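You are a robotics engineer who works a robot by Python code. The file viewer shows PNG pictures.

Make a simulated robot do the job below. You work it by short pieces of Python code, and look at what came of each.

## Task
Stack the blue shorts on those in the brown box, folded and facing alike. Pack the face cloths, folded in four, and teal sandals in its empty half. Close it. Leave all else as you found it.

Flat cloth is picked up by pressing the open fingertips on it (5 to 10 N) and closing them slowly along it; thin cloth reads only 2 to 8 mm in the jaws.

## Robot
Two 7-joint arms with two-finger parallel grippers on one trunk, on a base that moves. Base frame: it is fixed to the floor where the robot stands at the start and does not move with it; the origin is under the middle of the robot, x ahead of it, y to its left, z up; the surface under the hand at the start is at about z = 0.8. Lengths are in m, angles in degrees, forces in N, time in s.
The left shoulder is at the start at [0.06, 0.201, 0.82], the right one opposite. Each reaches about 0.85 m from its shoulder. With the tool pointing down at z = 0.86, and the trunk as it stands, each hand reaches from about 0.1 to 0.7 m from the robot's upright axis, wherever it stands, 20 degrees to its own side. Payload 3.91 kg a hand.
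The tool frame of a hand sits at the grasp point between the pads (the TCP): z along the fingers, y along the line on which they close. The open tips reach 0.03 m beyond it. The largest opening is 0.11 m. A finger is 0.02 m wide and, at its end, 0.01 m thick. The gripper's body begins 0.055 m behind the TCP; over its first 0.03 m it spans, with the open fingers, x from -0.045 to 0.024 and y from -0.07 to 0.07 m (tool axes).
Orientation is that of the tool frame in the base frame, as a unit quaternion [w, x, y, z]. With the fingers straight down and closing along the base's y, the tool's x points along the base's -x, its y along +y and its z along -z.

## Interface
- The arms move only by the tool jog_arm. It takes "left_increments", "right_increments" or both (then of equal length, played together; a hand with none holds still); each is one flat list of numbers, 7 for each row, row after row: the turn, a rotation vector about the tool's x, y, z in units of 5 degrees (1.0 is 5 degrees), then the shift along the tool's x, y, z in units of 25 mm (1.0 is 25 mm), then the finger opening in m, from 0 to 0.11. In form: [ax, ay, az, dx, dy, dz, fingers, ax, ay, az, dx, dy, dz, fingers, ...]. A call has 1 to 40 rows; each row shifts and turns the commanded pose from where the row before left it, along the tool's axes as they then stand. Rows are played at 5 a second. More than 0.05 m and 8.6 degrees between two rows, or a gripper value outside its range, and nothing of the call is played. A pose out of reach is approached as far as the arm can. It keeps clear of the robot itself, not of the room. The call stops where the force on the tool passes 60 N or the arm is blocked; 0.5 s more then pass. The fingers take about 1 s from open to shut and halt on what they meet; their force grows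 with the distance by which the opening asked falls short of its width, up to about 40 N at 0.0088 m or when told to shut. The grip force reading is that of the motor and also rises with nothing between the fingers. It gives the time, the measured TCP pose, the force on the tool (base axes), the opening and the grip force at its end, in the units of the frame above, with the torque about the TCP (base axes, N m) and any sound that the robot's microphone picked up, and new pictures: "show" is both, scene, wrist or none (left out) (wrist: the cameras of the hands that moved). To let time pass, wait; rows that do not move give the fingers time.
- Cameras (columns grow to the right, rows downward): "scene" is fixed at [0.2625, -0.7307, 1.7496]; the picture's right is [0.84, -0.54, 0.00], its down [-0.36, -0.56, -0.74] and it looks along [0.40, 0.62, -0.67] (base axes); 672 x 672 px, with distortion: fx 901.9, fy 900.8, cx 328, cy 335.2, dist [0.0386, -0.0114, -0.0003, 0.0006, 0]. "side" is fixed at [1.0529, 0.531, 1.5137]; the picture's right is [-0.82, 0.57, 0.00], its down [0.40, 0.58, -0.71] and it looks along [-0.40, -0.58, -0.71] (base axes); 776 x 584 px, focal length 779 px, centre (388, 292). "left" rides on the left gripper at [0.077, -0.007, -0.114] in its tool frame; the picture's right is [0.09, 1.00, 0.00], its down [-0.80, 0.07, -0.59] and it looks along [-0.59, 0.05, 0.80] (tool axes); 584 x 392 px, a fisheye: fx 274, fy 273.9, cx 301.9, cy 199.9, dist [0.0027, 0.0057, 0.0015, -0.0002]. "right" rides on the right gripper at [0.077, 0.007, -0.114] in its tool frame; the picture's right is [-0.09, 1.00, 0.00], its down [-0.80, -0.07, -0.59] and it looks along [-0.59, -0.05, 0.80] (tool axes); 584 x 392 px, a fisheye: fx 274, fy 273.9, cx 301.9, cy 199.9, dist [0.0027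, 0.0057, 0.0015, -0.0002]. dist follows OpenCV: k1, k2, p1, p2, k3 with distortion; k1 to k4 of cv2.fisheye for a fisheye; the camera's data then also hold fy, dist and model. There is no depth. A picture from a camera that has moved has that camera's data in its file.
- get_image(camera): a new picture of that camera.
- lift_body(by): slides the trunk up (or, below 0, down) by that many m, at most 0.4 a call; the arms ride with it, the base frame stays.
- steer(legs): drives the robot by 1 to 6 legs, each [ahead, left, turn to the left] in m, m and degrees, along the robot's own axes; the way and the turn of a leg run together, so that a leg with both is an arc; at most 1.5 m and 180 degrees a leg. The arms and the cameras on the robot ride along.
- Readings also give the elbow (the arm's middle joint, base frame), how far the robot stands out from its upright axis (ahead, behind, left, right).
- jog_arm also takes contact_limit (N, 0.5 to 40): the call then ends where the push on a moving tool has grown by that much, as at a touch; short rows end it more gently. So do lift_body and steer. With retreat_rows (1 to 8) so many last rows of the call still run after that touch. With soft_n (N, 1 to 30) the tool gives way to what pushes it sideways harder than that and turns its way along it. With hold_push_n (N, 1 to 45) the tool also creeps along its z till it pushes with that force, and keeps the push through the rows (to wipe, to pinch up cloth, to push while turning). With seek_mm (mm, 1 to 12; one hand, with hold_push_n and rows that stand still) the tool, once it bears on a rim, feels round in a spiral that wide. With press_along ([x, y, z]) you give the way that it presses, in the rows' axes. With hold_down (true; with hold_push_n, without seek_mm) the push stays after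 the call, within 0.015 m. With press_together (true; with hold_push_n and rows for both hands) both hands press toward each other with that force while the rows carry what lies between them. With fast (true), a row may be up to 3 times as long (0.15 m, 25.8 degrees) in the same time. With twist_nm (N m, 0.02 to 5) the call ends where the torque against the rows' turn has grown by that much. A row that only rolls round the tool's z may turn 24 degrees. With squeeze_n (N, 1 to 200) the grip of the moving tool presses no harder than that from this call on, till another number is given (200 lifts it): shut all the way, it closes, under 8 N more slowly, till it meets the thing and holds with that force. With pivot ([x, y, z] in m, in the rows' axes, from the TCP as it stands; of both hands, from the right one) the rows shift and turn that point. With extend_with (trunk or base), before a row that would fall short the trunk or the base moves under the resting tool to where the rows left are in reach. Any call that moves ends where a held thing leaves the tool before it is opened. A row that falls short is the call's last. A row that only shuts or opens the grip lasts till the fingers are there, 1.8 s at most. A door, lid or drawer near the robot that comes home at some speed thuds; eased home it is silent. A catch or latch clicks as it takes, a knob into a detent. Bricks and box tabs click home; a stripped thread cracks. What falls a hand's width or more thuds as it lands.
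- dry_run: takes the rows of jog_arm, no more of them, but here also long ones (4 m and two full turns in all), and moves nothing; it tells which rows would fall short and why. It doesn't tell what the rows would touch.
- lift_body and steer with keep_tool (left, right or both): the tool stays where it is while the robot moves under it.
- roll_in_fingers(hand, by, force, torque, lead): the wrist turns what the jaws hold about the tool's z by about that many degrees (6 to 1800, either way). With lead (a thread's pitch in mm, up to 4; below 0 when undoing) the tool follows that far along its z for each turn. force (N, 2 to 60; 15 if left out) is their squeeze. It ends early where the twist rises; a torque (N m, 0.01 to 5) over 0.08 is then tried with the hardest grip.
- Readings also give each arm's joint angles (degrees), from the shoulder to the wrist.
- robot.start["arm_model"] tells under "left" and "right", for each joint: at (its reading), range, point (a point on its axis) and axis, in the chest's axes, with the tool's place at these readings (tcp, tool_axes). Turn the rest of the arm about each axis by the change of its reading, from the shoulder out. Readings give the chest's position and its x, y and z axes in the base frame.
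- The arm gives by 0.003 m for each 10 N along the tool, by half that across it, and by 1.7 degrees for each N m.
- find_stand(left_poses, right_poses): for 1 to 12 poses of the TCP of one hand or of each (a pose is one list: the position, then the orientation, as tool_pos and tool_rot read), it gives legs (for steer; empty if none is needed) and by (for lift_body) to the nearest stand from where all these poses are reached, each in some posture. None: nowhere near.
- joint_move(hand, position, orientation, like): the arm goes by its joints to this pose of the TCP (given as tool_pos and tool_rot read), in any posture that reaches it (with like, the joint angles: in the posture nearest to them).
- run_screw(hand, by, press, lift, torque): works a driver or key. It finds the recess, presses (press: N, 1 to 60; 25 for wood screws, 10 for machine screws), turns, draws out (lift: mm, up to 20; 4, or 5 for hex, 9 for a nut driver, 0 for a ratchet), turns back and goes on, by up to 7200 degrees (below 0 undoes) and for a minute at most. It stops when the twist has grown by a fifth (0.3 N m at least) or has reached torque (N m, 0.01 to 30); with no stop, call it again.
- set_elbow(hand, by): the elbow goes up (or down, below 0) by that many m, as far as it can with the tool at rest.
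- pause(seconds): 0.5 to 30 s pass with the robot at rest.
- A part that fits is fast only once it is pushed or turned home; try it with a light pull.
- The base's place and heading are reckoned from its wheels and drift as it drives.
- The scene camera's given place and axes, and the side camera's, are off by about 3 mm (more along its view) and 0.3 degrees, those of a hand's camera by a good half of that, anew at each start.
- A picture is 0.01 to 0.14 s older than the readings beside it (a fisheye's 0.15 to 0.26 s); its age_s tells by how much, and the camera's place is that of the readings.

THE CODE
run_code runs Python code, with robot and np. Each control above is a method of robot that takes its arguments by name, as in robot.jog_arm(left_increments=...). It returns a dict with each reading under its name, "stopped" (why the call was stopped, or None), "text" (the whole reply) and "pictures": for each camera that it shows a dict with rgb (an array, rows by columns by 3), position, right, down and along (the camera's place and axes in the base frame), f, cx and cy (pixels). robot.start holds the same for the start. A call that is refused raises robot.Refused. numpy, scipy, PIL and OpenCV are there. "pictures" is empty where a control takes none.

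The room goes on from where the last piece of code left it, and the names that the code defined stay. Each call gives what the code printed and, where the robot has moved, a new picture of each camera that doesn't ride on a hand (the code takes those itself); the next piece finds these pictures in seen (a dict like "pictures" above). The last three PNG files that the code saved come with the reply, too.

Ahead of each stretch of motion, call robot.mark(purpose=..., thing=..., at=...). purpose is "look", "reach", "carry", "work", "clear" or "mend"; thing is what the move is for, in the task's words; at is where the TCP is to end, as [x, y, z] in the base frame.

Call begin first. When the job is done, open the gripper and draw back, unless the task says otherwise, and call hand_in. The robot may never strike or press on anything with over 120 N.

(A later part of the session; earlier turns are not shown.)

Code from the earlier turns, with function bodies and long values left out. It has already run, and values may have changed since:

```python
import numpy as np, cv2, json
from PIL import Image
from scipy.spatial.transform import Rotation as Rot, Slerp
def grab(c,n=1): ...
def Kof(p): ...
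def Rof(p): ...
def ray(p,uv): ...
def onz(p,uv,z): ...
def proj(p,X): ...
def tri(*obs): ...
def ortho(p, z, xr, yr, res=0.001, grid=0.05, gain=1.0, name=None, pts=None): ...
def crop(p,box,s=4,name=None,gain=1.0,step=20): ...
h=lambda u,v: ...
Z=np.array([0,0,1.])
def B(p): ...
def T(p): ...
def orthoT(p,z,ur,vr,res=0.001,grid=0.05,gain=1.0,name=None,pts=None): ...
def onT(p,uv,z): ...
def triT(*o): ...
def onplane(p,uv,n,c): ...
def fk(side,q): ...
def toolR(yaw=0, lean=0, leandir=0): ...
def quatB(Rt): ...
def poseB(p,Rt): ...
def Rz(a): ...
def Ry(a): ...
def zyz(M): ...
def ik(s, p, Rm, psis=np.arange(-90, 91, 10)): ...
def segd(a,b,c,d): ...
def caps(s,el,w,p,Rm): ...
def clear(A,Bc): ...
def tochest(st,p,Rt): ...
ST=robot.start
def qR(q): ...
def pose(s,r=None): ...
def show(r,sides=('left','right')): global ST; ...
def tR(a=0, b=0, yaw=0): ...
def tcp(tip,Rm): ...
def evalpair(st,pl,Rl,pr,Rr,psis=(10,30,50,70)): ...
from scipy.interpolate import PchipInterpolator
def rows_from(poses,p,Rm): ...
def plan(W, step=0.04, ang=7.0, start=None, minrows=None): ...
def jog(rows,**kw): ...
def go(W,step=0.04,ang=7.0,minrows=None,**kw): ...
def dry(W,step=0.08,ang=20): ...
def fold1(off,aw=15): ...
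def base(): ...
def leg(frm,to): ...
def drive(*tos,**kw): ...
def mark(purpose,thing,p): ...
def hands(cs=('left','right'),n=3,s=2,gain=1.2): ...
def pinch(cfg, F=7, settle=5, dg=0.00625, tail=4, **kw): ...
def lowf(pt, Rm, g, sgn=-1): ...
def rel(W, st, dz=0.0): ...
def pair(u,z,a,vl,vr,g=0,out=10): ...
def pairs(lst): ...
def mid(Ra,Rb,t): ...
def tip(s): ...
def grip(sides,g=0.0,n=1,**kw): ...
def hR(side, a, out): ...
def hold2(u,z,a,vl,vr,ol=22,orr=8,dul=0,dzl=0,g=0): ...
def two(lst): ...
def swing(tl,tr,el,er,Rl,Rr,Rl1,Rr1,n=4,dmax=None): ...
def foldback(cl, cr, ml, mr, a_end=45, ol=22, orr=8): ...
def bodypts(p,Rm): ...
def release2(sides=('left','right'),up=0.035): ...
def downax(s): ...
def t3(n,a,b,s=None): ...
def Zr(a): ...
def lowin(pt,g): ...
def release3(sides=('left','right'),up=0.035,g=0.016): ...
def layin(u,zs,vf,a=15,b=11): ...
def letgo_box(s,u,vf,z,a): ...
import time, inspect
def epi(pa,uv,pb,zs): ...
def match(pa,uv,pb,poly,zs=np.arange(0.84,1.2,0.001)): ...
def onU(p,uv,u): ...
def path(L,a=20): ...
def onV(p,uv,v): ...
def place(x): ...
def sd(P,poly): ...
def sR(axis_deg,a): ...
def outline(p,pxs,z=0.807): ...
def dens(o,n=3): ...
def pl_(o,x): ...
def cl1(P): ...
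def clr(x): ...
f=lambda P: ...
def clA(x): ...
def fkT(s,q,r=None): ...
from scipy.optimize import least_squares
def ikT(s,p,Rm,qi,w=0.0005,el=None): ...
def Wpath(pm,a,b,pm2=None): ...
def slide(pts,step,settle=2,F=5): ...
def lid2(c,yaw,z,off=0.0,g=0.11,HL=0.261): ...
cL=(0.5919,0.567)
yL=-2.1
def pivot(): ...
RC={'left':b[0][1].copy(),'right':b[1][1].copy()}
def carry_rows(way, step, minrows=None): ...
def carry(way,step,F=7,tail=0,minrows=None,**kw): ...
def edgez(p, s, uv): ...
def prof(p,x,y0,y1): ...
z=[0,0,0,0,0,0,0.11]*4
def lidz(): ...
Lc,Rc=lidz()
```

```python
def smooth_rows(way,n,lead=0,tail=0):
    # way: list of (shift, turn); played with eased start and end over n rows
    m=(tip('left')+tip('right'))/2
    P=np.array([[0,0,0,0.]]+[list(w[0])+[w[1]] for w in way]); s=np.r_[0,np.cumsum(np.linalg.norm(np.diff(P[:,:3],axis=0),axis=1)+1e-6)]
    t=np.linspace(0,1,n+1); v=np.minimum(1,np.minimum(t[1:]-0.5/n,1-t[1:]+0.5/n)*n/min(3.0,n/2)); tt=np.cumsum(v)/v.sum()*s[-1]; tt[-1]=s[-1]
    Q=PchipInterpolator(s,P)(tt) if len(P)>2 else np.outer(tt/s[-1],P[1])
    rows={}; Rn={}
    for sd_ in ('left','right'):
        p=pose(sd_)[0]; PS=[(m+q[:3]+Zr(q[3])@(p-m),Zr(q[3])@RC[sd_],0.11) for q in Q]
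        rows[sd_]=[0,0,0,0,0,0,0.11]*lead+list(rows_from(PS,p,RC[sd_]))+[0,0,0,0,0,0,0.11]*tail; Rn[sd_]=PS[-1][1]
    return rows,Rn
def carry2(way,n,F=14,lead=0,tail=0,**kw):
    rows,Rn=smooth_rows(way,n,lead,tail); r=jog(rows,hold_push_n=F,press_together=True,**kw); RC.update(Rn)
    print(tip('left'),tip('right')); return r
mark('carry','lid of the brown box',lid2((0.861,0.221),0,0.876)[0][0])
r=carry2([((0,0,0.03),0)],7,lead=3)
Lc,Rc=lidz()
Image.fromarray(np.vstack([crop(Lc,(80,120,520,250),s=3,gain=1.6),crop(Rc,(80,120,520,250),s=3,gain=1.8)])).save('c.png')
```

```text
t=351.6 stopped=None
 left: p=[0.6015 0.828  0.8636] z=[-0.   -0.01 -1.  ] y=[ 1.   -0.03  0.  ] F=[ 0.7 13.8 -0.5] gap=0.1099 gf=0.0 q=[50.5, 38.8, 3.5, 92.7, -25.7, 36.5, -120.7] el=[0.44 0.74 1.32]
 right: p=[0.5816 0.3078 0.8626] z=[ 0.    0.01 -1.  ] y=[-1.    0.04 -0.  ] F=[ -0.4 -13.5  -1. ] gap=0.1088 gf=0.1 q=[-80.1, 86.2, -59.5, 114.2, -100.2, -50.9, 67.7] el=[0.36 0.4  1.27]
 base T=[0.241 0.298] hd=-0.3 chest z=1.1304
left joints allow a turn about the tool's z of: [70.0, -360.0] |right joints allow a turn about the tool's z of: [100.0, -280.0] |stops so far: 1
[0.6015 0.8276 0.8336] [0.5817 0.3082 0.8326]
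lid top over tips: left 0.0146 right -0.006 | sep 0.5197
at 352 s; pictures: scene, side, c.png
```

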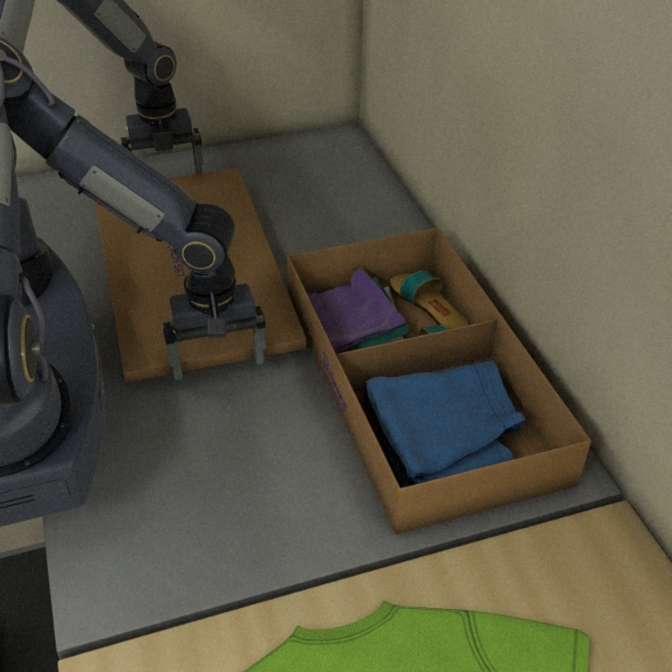

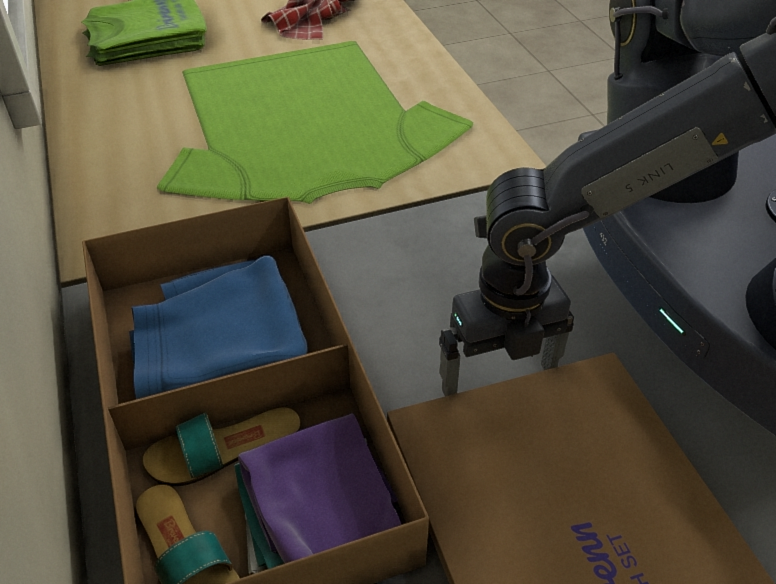

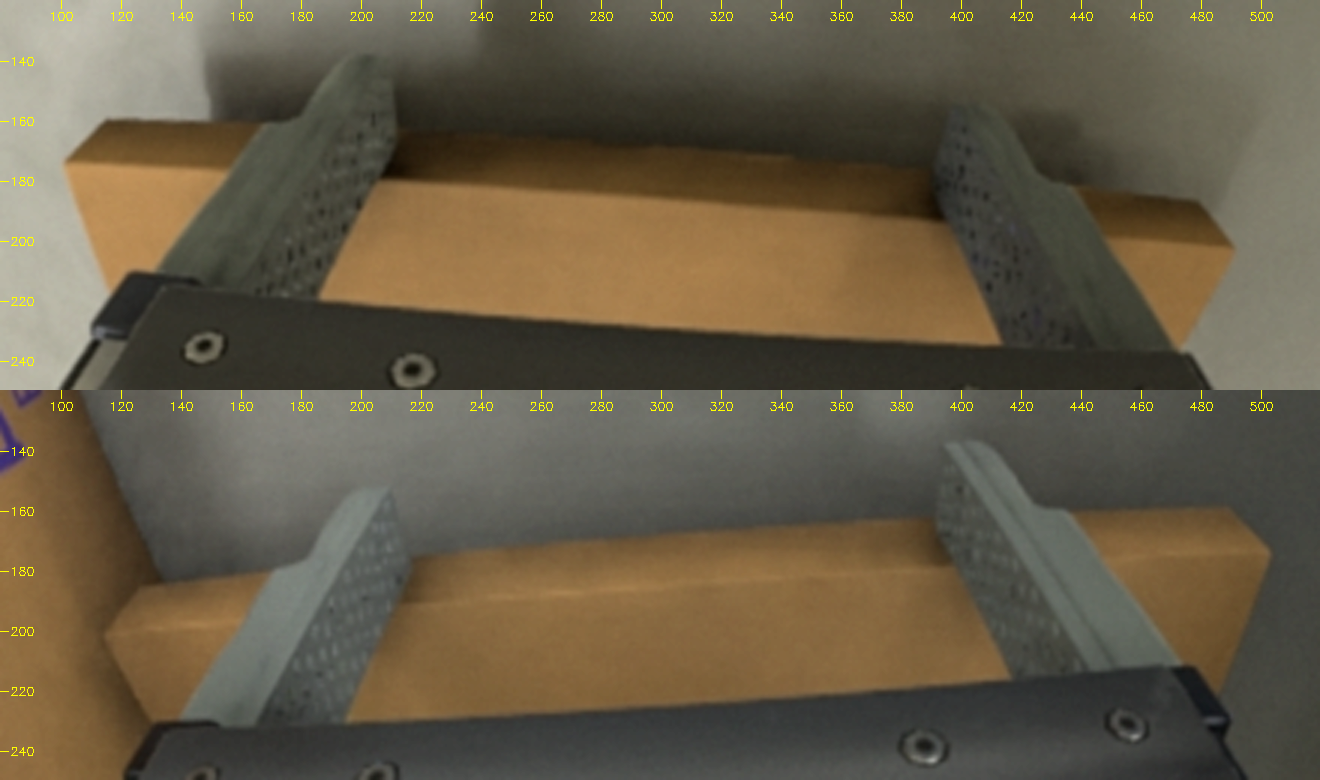

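```python
m=(tip('left')+tip('right'))/2; tot=np.array([0.861,0.2205,0.909])-m; print(m,tot)
way=[((0,-0.003,0.045),0.0),((0.0,-0.018,0.071),0.1),((0.012,-0.04,tot[2]),0.25),((0.06,-0.10,tot[2]),0.55),(tuple(tot),2.1)]
rows,_=smooth_rows(way+[(tuple(tot-Z*0.035),2.1)],38)
r=robot.dry_run(**{s+'_increments':v for s,v in rows.items()}); print(r['text'])
if 'every row' in r['text']:
    r=carry2(way[:4],14)
    Lc,Rc=lidz()
    Image.fromarray(np.vstack([crop(Lc,(80,120,520,250),s=3,gain=1.6),crop(Rc,(80,120,520,250),s=3,gain=1.8)])).save('c.png')
```

```text
[0.5916 0.5679 0.8331] [ 0.2694 -0.3474  0.0759]
every row is in reach
t=354.9 stopped=None
 left: p=[0.6589 0.7139 0.9382] z=[-0.   -0.04 -1.  ] y=[ 1.   -0.02 -0.  ] F=[-0.1 -0.   0. ] gap=0.1099 gf=0.0 q=[33.9, 30.6, 5.3, 99.8, -26.9, 43.8, -101.9] el=[0.44 0.69 1.37]
 right: p=[0.6456 0.2204 0.9398] z=[ 0.    0.03 -1.  ] y=[-1.    0.03 -0.  ] F=[-0.1  0.1 -0.1] gap=0.1088 gf=0.0 q=[-68.0, 74.6, -72.2, 112.1, -114.8, -57.2, 59.0] el=[0.42 0.35 1.32]
 base T=[0.241 0.298] hd=-0.3 chest z=1.1304
left joints allow a turn about the tool's z of: [90.0, -340.0] |right joints allow a turn about the tool's z of: [120.0, -260.0] |stops so far: 1
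[0.6589 0.7128 0.9082] [0.6457 0.2213 0.9098]
lid top over tips: left -0.0014 right -0.0055 | sep 0.4917
at 355 s; pictures: scene, side, c.png
```

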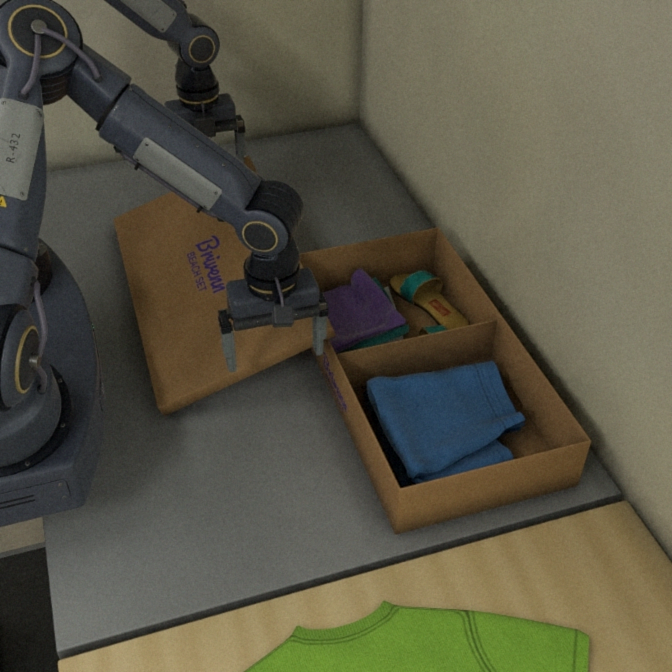

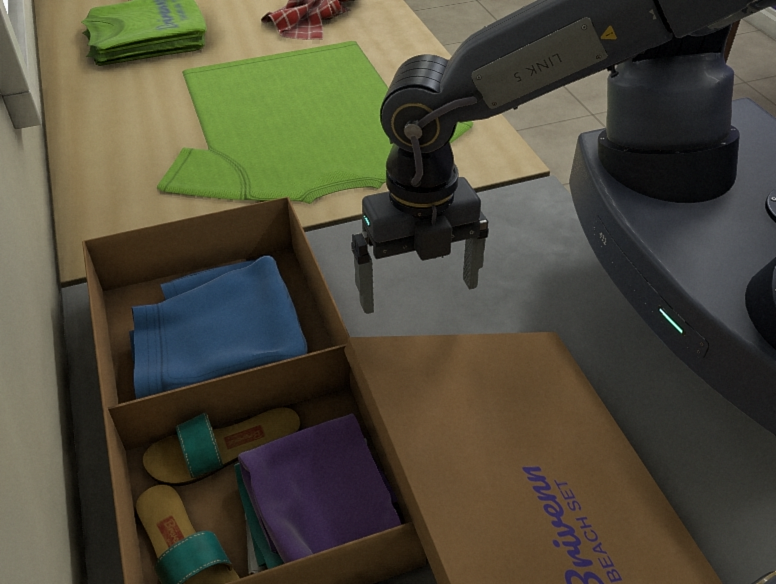

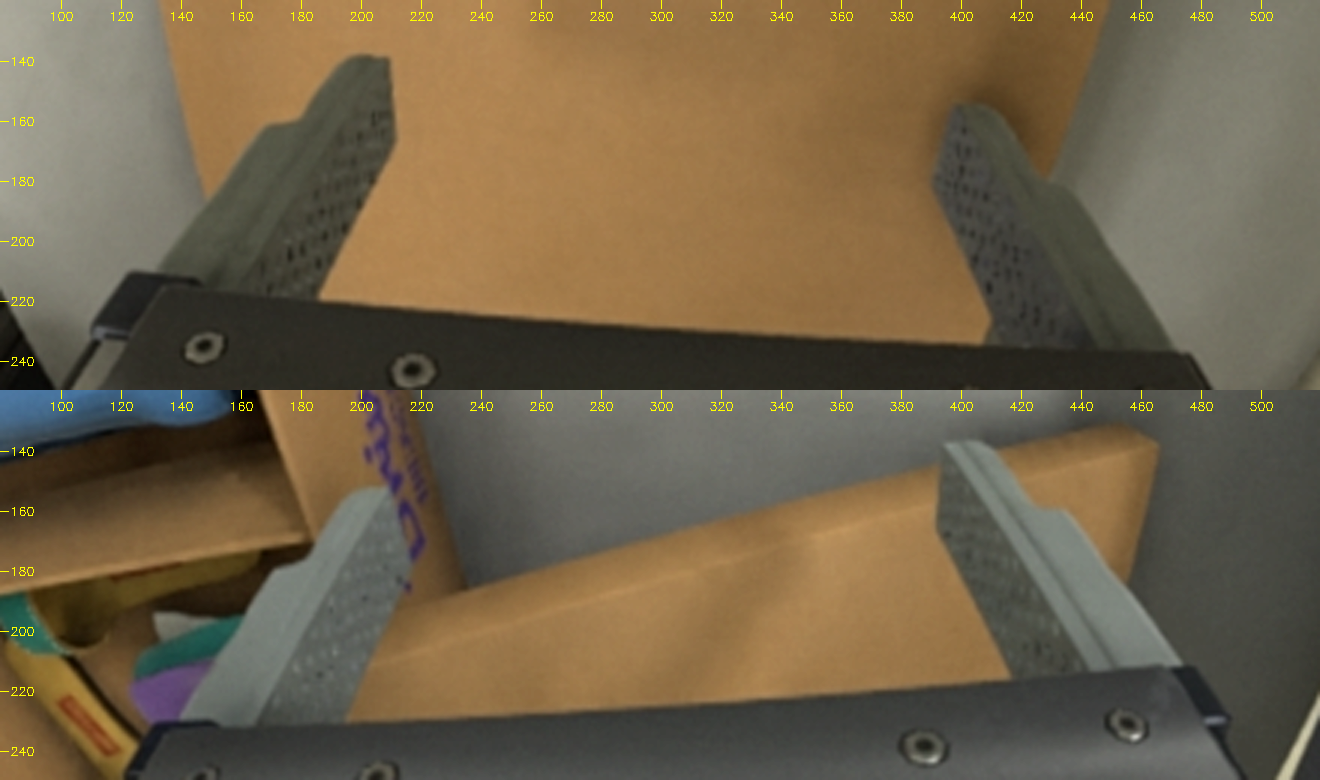

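```python
print(ST['text'].split('stops so far')[-1], [k for k in ST if 'sound' in k or 'hear' in k])
Lc=grab('left',4); Rc=grab('right',4); Sx=grab('scene',4); D=grab('side',4)
Image.fromarray(np.vstack([crop(Lc,(0,0,584,300),s=2,gain=1.3,step=20),crop(Rc,(0,0,584,300),s=2,gain=1.5,step=20)])).save('hh.png')
crop(Sx,(90,140,370,440),s=4,gain=1.7,step=10,name='sx.png')
crop(D,(310,300,730,584),s=3,gain=1.7,step=20,name='d.png');
```

```text
: 1 []
at 355 s; pictures: hh.png, sx.png, d.png
```

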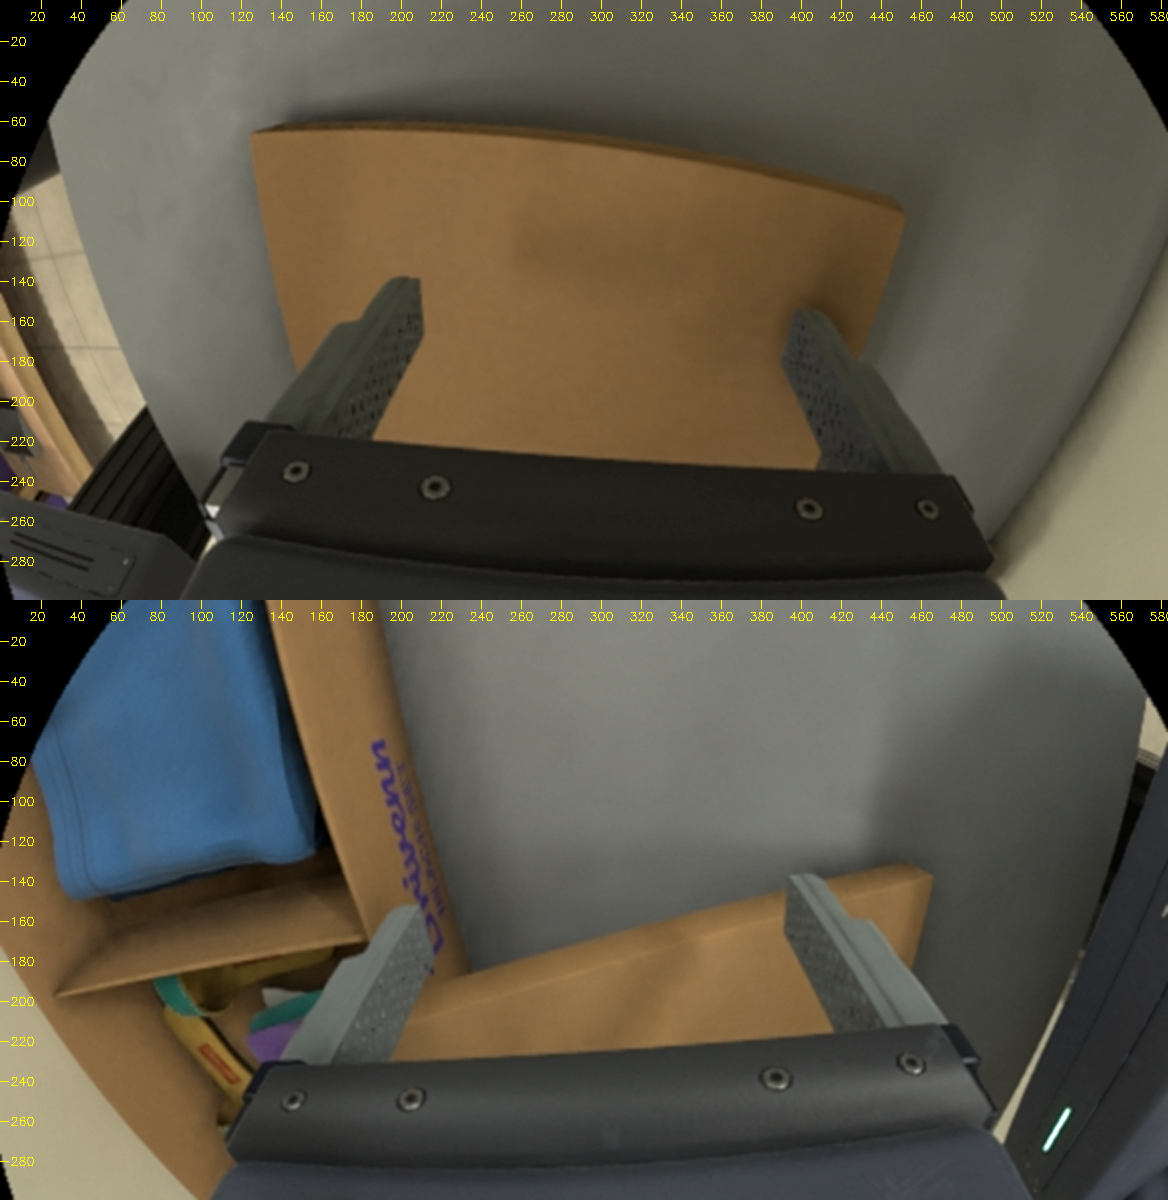

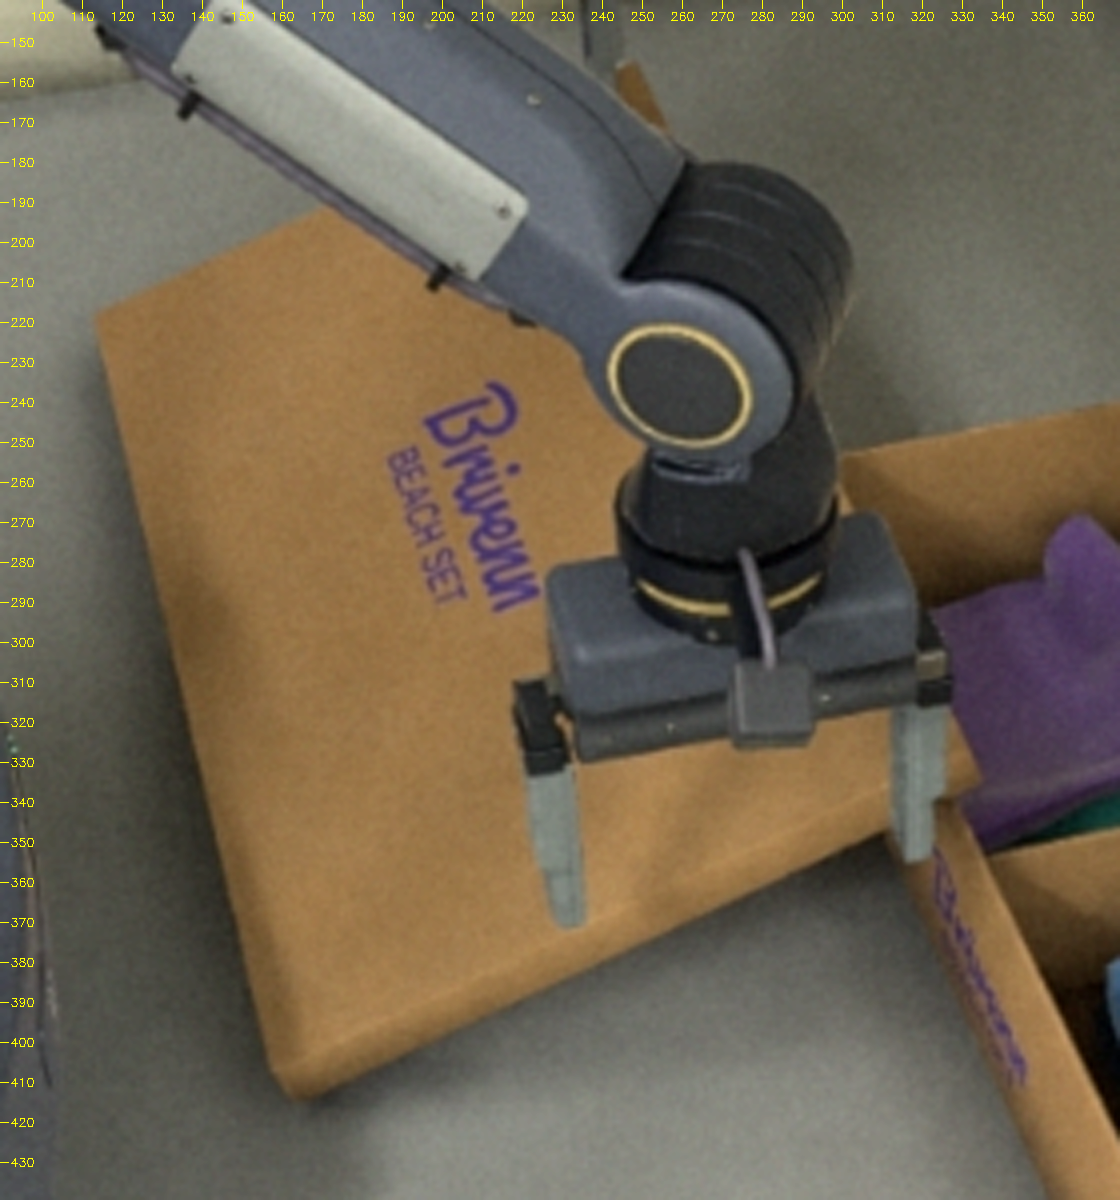

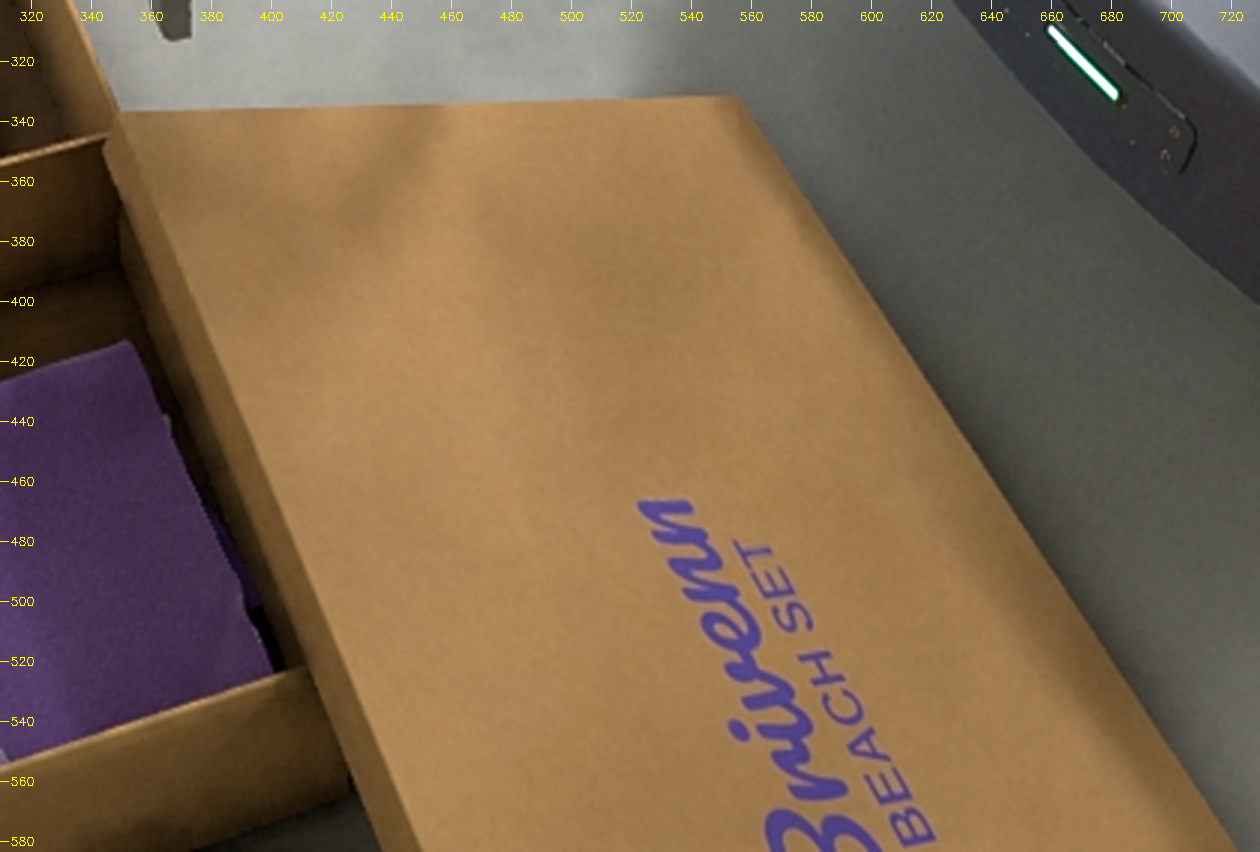

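```python
LW,LL,LH=0.269,0.502,0.0195
def cor(sx,sy,top): return np.array([sx*LW/2,sy*LL/2,LH*top])
obs=[(Lc,(125,66),cor(-1,1,1),0),(Lc,(453,107),cor(1,1,1),0),(Lc,(449,99),cor(1,1,0),0),(Lc,(141,61),cor(-1,1,0),0),
     (Rc,(466,137.5),cor(-1,-1,1),0),(Rc,(455,131.5),cor(-1,-1,0),0),
     (Sx,(113,218.5),cor(-1,1,1),1),(Sx,(164,415),cor(-1,-1,0),1),(Sx,(249,155),cor(1,1,1),1),(Sx,(335,336),cor(1,-1,0),1),
     (D,(350,337),cor(1,-1,1),2),(D,(555.5,331.5),cor(-1,-1,1),2),(D,(344.5,349),cor(1,-1,0),2)]
edge=[(Rc,(235,186),0),(Rc,(300,167),0),(Rc,(380,145),0),(Rc,(220,207),1),(Rc,(300,183),1),(Rc,(380,158),1)]
def Rl_(x): return Rot.from_euler('yxz',[-x[3],x[4],x[5]],degrees=True).as_matrix()
def resid(x):
    Q=Rl_(x); off=[np.zeros(3),x[6:9],x[9:12]]; e=[]
    for p,uv,c,k in obs: e+=list(proj(p,B(x[:3]+Q@c+off[k]))[0]-uv)
    for p,uv,top in edge:
        pts=np.array([B(x[:3]+Q@cor(s,-1,top)) for s in np.linspace(-1,1,60)]); q=proj(p,pts); i=np.argsort(q[:,0]); e.append(np.interp(uv[0],q[i,0],q[i,1])-uv[1])
    e+=list(x[6:12]/0.004)
    e+=[((x[:3]+Q@cor(-1,s,0))[2]-0.80)/0.001 for s in (-1,1)]
    return np.array(e)
o=least_squares(resid,[0.615,0.53,0.845,19,0,0,0,0,0,0,0,0],x_scale=[.01]*3+[1]*3+[.01]*6); xl=o.x; print(xl.round(4),o.fun.round(1))
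Ql=Rl_(xl)
for sx in (-1,1):
    for sy in (-1,1): print(sx,sy,(xl[:3]+Ql@cor(sx,sy,0)).round(4))
```

```text
[ 0.6198  0.5071  0.8457 18.9922 -0.5965 -1.0751  0.0051  0.007   0.0008  0.0008  0.0008 -0.0016] [-0.1 -2.6 -0.1  0.  -1.   0.4 -0.9 -2.2 -0.  -0.5 -2.  -2.2  0.2 -0.7  0.4  2.4 -1.2 -1.5  0.1 -0.1 -0.2 -1.2  0.2  1.4  0.1 -0.2 -0.6  0.1  1.4
 -2.  -1.3  1.5  1.3  1.7  0.2  0.2  0.2 -0.4  4.6 -0.7]
-1 -1 [0.488  0.2581 0.8046]
-1 1 [0.4974 0.76   0.7993]
1 -1 [0.7423 0.2543 0.8921]
1 1 [0.7517 0.7562 0.8869]
at 355 s; pictures: none, as the robot has not moved
```

```python
GC=0.10
def cradle(c,tilt,yaw,beta=20,d=0.022,off=0.0,x0=0.015,up=0.0,roll=0.0):
    Q=Rot.from_euler('yxz',[-tilt,roll,yaw],degrees=True).as_matrix(); out=[]
    for sg in (1,-1):
        Rm=Q@Zr(-90*sg)@tR(beta,0,0); P=np.array(c,float)+Q@np.array([x0,sg*(0.250+off),up])
        out.append((P-Rm@np.array([-0.01,0,0.03-d]),Rm,GC))
    return tuple(out)
def two_(L): return {'left':[x[0] for x in L],'right':[x[1] for x in L]}
cT=np.array([0.620,0.507,0.8455]); tl,yw=19.0,-1.0
pl,Rl0=pose('left'); pr,Rr0=pose('right')
A1=cradle(cT,tl*0.5,yw,beta=11,off=0.012,up=0.085); A2=cradle(cT,tl,yw,off=0.02,up=0.04); A3=cradle(cT,tl,yw,off=0.014); A4=cradle(cT,tl,yw)
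for A in (A1,A2,A3,A4):
    o=[]
    for p,Rm,g in A:
        pts=np.array([p+Rm@np.array([x,y,0.03]) for x in (-0.01,0.01) for y in (-0.06,0.06)]); o+=[(p+Rm[:,2]*0.03).round(3),round(pts[:,2].min(),4),round(pts[:,0].max(),3)]
    print(o)
cB=np.array([0.861,0.2205,0.93])
Lift=[cradle(cT+[-0.003,0,0.03],11,yw),cradle(cT+[-0.003,0,0.062],2,yw),cradle((0.63,0.49,0.93),0,-0.9),cradle((0.75,0.35,0.93),0,-0.4),cradle(cB,0,0),cradle(cB-Z*0.01,0,0,beta=6),cradle(cB-Z*0.058,0,0,beta=6),cradle(cB-Z*0.058,0,0,beta=6,off=0.015),cradle(cB+Z*0.05,0,0,beta=6,off=0.02)]
r=dry(two_([A1,A2,A3,A4]+Lift),step=0.03,ang=6)
```

```text
[array([0.629, 0.774, 0.909]), np.float64(0.8968), np.float64(0.689), array([0.62 , 0.239, 0.909]), np.float64(0.8968), np.float64(0.679)]
[array([0.634, 0.779, 0.865]), np.float64(0.8427), np.float64(0.692), array([0.624, 0.235, 0.865]), np.float64(0.8427), np.float64(0.682)]
[array([0.647, 0.772, 0.828]), np.float64(0.8048), np.float64(0.705), array([0.637, 0.241, 0.828]), np.float64(0.8048), np.float64(0.695)]
[array([0.646, 0.758, 0.828]), np.float64(0.8048), np.float64(0.704), array([0.638, 0.255, 0.828]), np.float64(0.8048), np.float64(0.695)]
31 rows: every row is in reach
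at 355 s; pictures: scene, side
```

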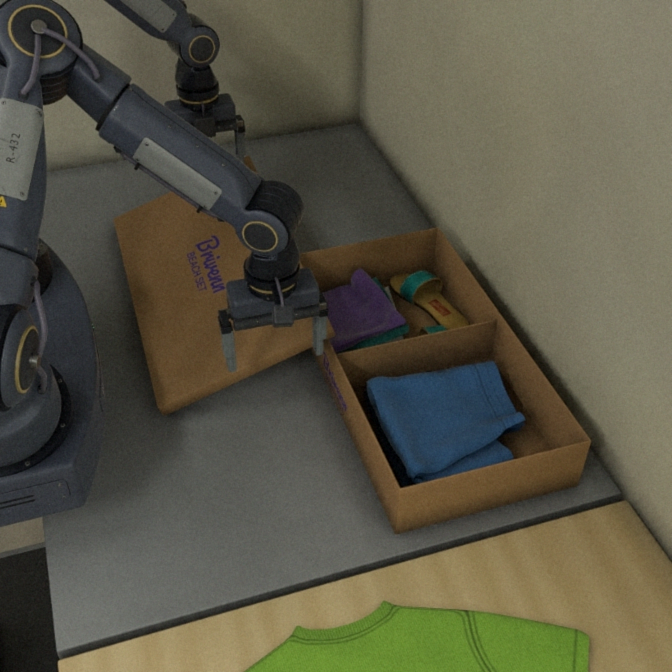

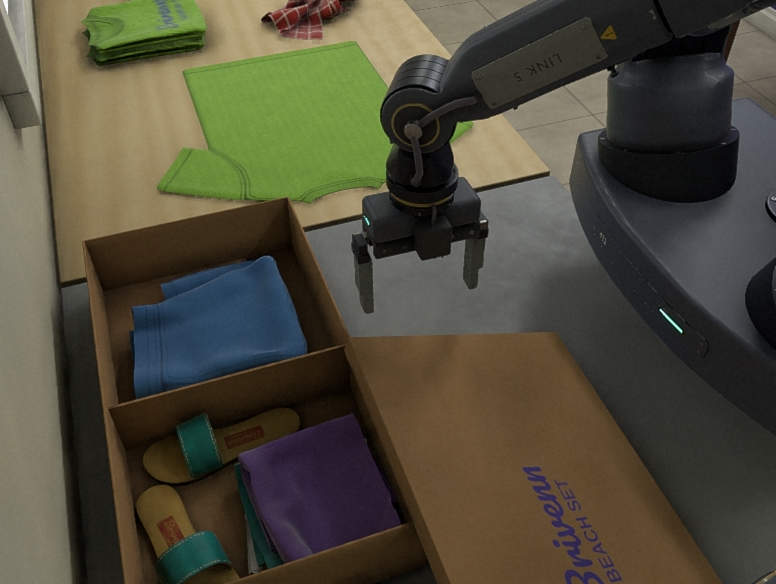

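```python
mark('mend','lid of the brown box',A4[0][0])
A2=cradle(cT,tl,yw,off=0.02,up=0.022)
r=go(two_([A1,A2]),step=[0.02,0.016],ang=5)
Lc=grab('left',4); Rc=grab('right',4)
Image.fromarray(np.vstack([crop(Lc,(70,110,530,250),s=3,gain=1.6,step=10),crop(Rc,(70,110,530,250),s=3,gain=1.8,step=10)])).save('c.png')
```

```text
t=357.0 stopped=None
 left: p=[0.6315 0.7889 0.8751] z=[ 0.3  -0.35 -0.89] y=[ 0.95 -0.02  0.32] F=[-0.   0.5  0.2] gap=0.101 gf=0.1 q=[70.3, 41.7, 24.4, 91.7, -2.5, 39.3, -148.7] el=[0.38 0.78 1.3 ]
 right: p=[0.6207 0.2253 0.8752] z=[ 0.31  0.34 -0.89] y=[-0.95  0.01 -0.32] F=[-0.1  0.6 -0.2] gap=0.0999 gf=0.1 q=[-57.4, 74.9, -57.2, 130.6, -58.1, -52.7, -1.0] el=[0.48 0.32 1.31]
 base T=[0.241 0.298] hd=-0.3 chest z=1.1303
left joints allow a turn about the tool's z of: [60.0, -360.0] |right joints allow a turn about the tool's z of: [360.0, -150.0] |stops so far: 1
at 357 s; pictures: scene, side, c.png
```

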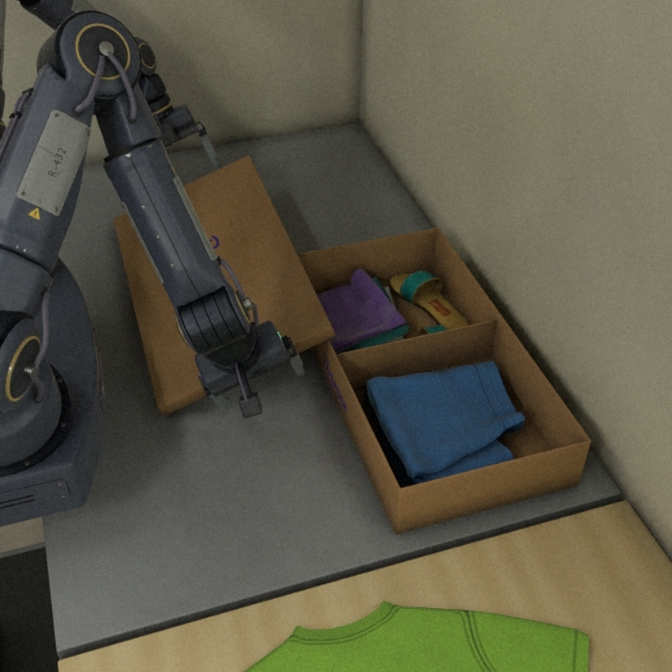

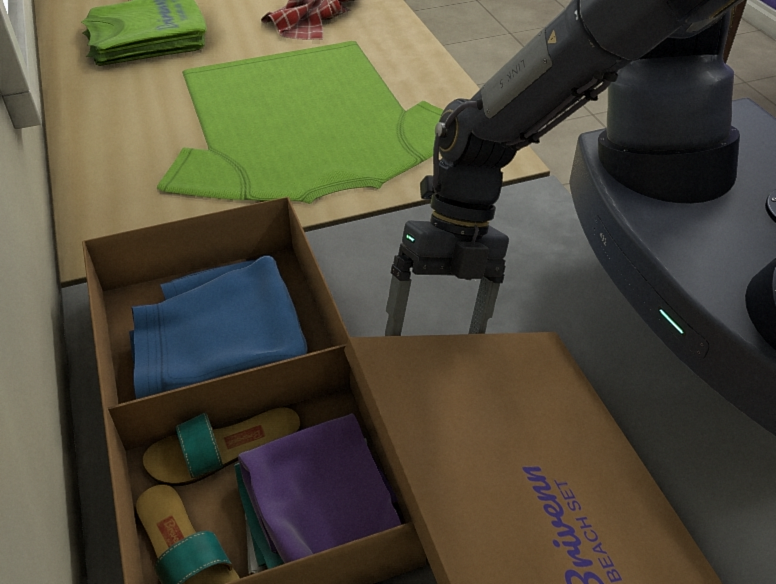

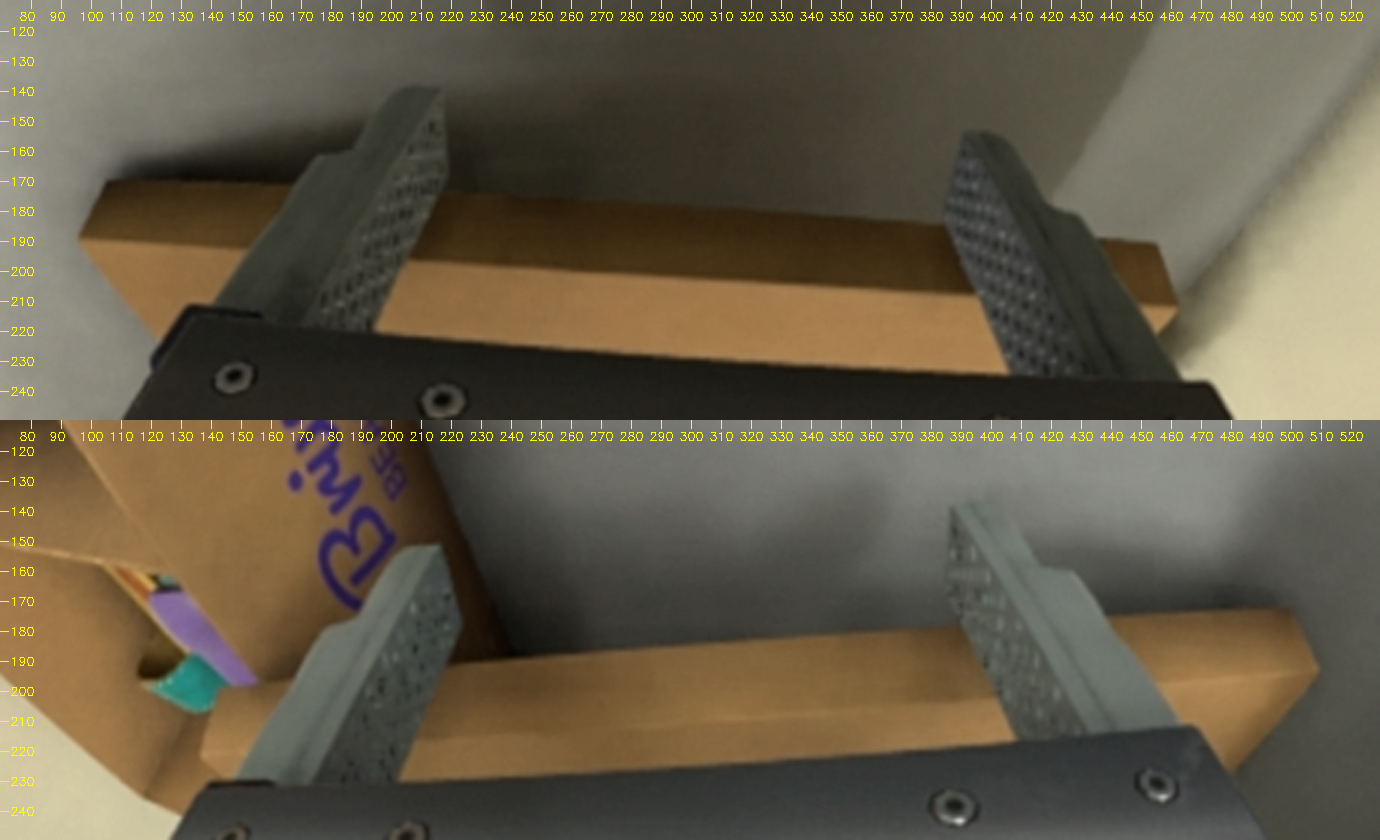

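```python
def fitlid(obs,x0):
    def resid(x):
        Q=Rl_(x); e=[]
        for p,uv,c in obs: e+=list(proj(p,B(x[:3]+Q@c))[0]-uv)
        return np.array(e)
    o=least_squares(resid,x0,x_scale=[.01]*3+[1]*3); print(o.x.round(4),o.fun.round(1)); return o.x
obs=[(Lc,(105,170),cor(-1,1,0)),(Lc,(95.5,189),cor(-1,1,1)),(Lc,(455,191),cor(1,1,0)),(Lc,(462.5,212.5),cor(1,1,1)),
     (Rc,(143,199),cor(1,-1,0)),(Rc,(136,222),cor(1,-1,1)),(Rc,(499,172),cor(-1,-1,0)),(Rc,(509.5,193),cor(-1,-1,1))]
xl=fitlid(obs,xl[:6]); Ql=Rl_(xl)
for sx in (-1,1):
    for sy in (-1,1): print(sx,sy,(xl[:3]+Ql@cor(sx,sy,0)).round(4))
```

```text
[ 0.6211  0.5063  0.8436 18.9617 -0.8155 -0.7013] [ 0.1 -1.2 -0.6  0.  -0.1  0.3 -0.7  0.7 -0.6 -0.3 -0.2 -0.6 -0.1  0.2 -0.5  0.8]
-1 -1 [0.4908 0.2563 0.8035]
-1 1 [0.497  0.7582 0.7964]
1 -1 [0.7452 0.2544 0.8909]
1 1 [0.7514 0.7563 0.8838]
at 357 s; pictures: none, as the robot has not moved
```

```python
cT=np.array([0.6208,0.5065,0.8452]); yw=-0.8
A3=cradle(cT,tl,yw,off=0.013); A4=cradle(cT,tl,yw,off=0.003)
mark('mend','lid of the brown box',A4[0][0])
r=go(two_([A3,A4]),step=[0.009,0.006])
r=go(two_([cradle(cT,tl,yw,off=-0.004)]),step=0.0015,contact_limit=4)
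Lc=grab('left',4); Rc=grab('right',4)
Image.fromarray(np.vstack([crop(Lc,(50,110,550,250),s=3,gain=1.6,step=10),crop(Rc,(50,110,550,250),s=3,gain=1.8,step=10)])).save('c.png')
print(tip('left'),tip('right'),np.linalg.norm(tip('left')-tip('right')))
```

```text
t=358.4 stopped=None
 left: p=[0.6369 0.7715 0.8539] z=[ 0.3  -0.35 -0.89] y=[ 0.94 -0.01  0.33] F=[0.  0.7 0.6] gap=0.101 gf=0.1 q=[69.1, 44.1, 23.9, 93.4, -2.8, 34.9, -147.7] el=[0.39 0.79 1.28]
 right: p=[0.6303 0.2414 0.8531] z=[ 0.31  0.34 -0.89] y=[-0.95  0.01 -0.32] F=[0.  0.7 0. ] gap=0.0999 gf=0.1 q=[-57.2, 78.8, -54.3, 126.8, -54.7, -51.6, 0.4] el=[0.48 0.33 1.29]
 base T=[0.241 0.298] hd=-0.3 chest z=1.1291
left joints allow a turn about the tool's z of: [60.0, -360.0] |right joints allow a turn about the tool's z of: [360.0, -110.0] |stops so far: 1
t=360.0 stopped=stopped in row 5 (right hand): the force on the tool changed by as much as was asked; the commanded pose now lies on the row's line, as far along as the tool got
 left: p=[0.6366 0.7681 0.854 ] z=[ 0.3  -0.35 -0.89] y=[ 0.94 -0.01  0.33] F=[-0.   0.4  0.1] gap=0.101 gf=0.0 q=[69.0, 44.0, 24.0, 94.0, -2.9, 34.4, -147.5] el=[0.39 0.79 1.28]
 right: p=[0.63   0.2448 0.8541] z=[ 0.32  0.33 -0.89] y=[-0.94  0.02 -0.33] F=[-0.   0.4 -0.6] gap=0.0999 gf=0.0 q=[-58.1, 78.6, -53.9, 127.0, -53.8, -50.7, 0.7] el=[0.48 0.34 1.29]
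 base T=[0.241 0.298] hd=-0.3 chest z=1.1292
left joints allow a turn about the tool's z of: [70.0, -360.0] |right joints allow a turn about the tool's z of: [360.0, -110.0] |stops so far: 1 |stopped in row 5 (right hand): the force on the tool changed by as much as was asked; the commanded pose now lies on the row's line, as far along as the tool got
[0.6458 0.7577 0.8274] [0.6395 0.2548 0.8274] 0.5029658747860468
at 360 s; pictures: scene, side, c.png
```

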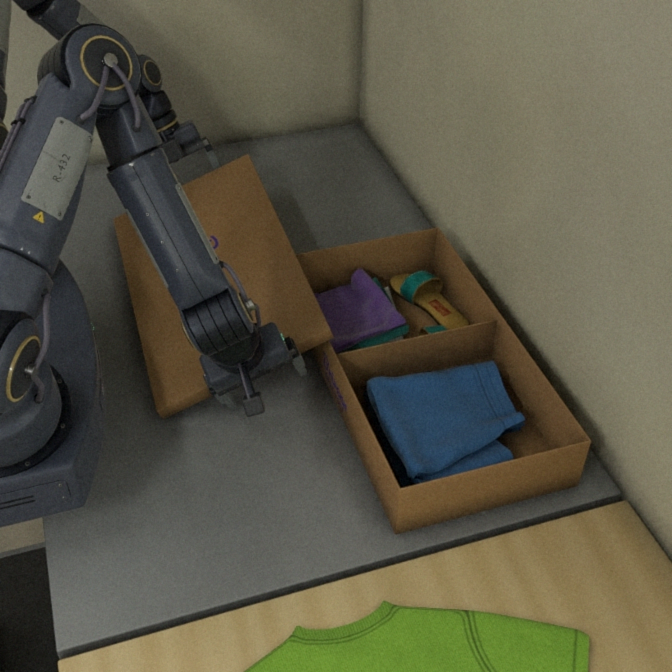

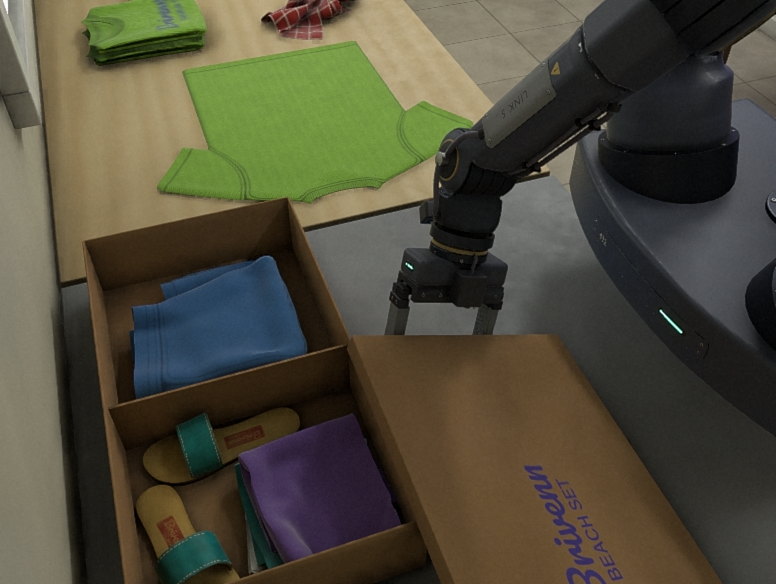

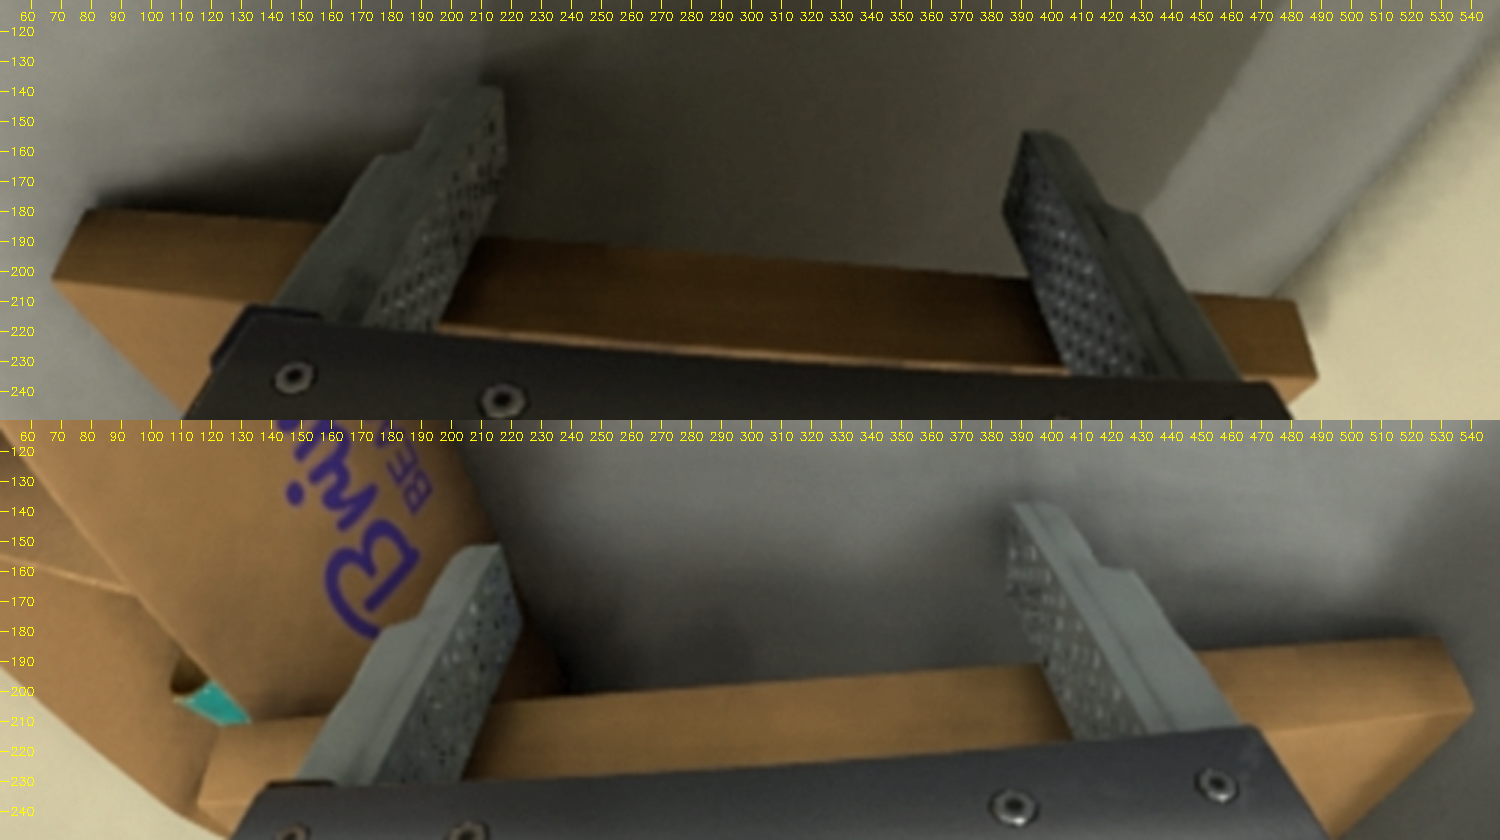

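```python
obs=[(Lc,(78,180),cor(-1,1,0)),(Lc,(67,202),cor(-1,1,1)),(Lc,(481,210),cor(1,1,0)),(Lc,(489,236),cor(1,1,1)),
     (Rc,(123,212),cor(1,-1,0)),(Rc,(115.5,238),cor(1,-1,1)),(Rc,(530,182),cor(-1,-1,0)),(Rc,(541,205),cor(-1,-1,1))]
xl=fitlid(obs,xl[:6])
def fig():
    Lc=grab('left',4); Rc=grab('right',4)
    Image.fromarray(np.vstack([crop(Lc,(50,90,550,250),s=3,gain=1.6,step=10),crop(Rc,(50,90,550,250),s=3,gain=1.8,step=10)])).save('c.png')
    print(tip('left'),tip('right'),np.linalg.norm(tip('left')-tip('right')).round(4)); return Lc,Rc
OFF=-0.0012
L=[cradle(cT+[0,0,0.001],tl,yw,off=OFF),cradle(cT+[-0.001,0,0.008],17.5,yw,off=OFF),cradle(cT+[-0.003,0,0.03],11,yw,off=OFF),cradle(cT+[-0.003,0,0.062],2.5,yw,off=OFF),cradle((0.618,0.5065,0.925),0,yw,off=OFF)]
mark('carry','lid of the brown box',cradle((0.861,0.2205,0.8725),0,0,beta=6)[0][0])
r=go(two_(L),step=[0.001,0.004,0.007,0.008,0.006],ang=2.5)
Lc,Rc=fig()
```

```text
[ 0.6193  0.5059  0.8462 19.4112 -0.1635 -0.9894] [ 0.2 -1.5 -0.9  0.9  0.1 -0.1  0.2  0.1 -0.  -0.5 -0.6  0.2 -0.4 -0.9  0.8  0.7]
t=363.1 stopped=None
 left: p=[0.6371 0.7676 0.9291] z=[-0.01 -0.34 -0.94] y=[ 1.   -0.02 -0.  ] F=[ 0.3  1.1 -0.5] gap=0.101 gf=0.0 q=[53.0, 36.4, 13.8, 86.0, -10.0, 59.0, -127.3] el=[0.42 0.74 1.33]
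 right: p=[0.6292 0.2446 0.9291] z=[ 0.    0.35 -0.94] y=[-1.    0.01  0.  ] F=[-0.  -0.2 -1. ] gap=0.0999 gf=0.2 q=[-58.5, 63.8, -61.5, 117.8, -103.3, -54.4, 42.1] el=[0.46 0.29 1.36]
 base T=[0.241 0.298] hd=-0.3 chest z=1.1292
left joints allow a turn about the tool's z of: [80.0, -340.0] |right joints allow a turn about the tool's z of: [130.0, -260.0] |stops so far: 1
[0.6368 0.7574 0.9009] [0.6292 0.255  0.901 ] 0.5024
at 363 s; pictures: scene, side, c.png
```

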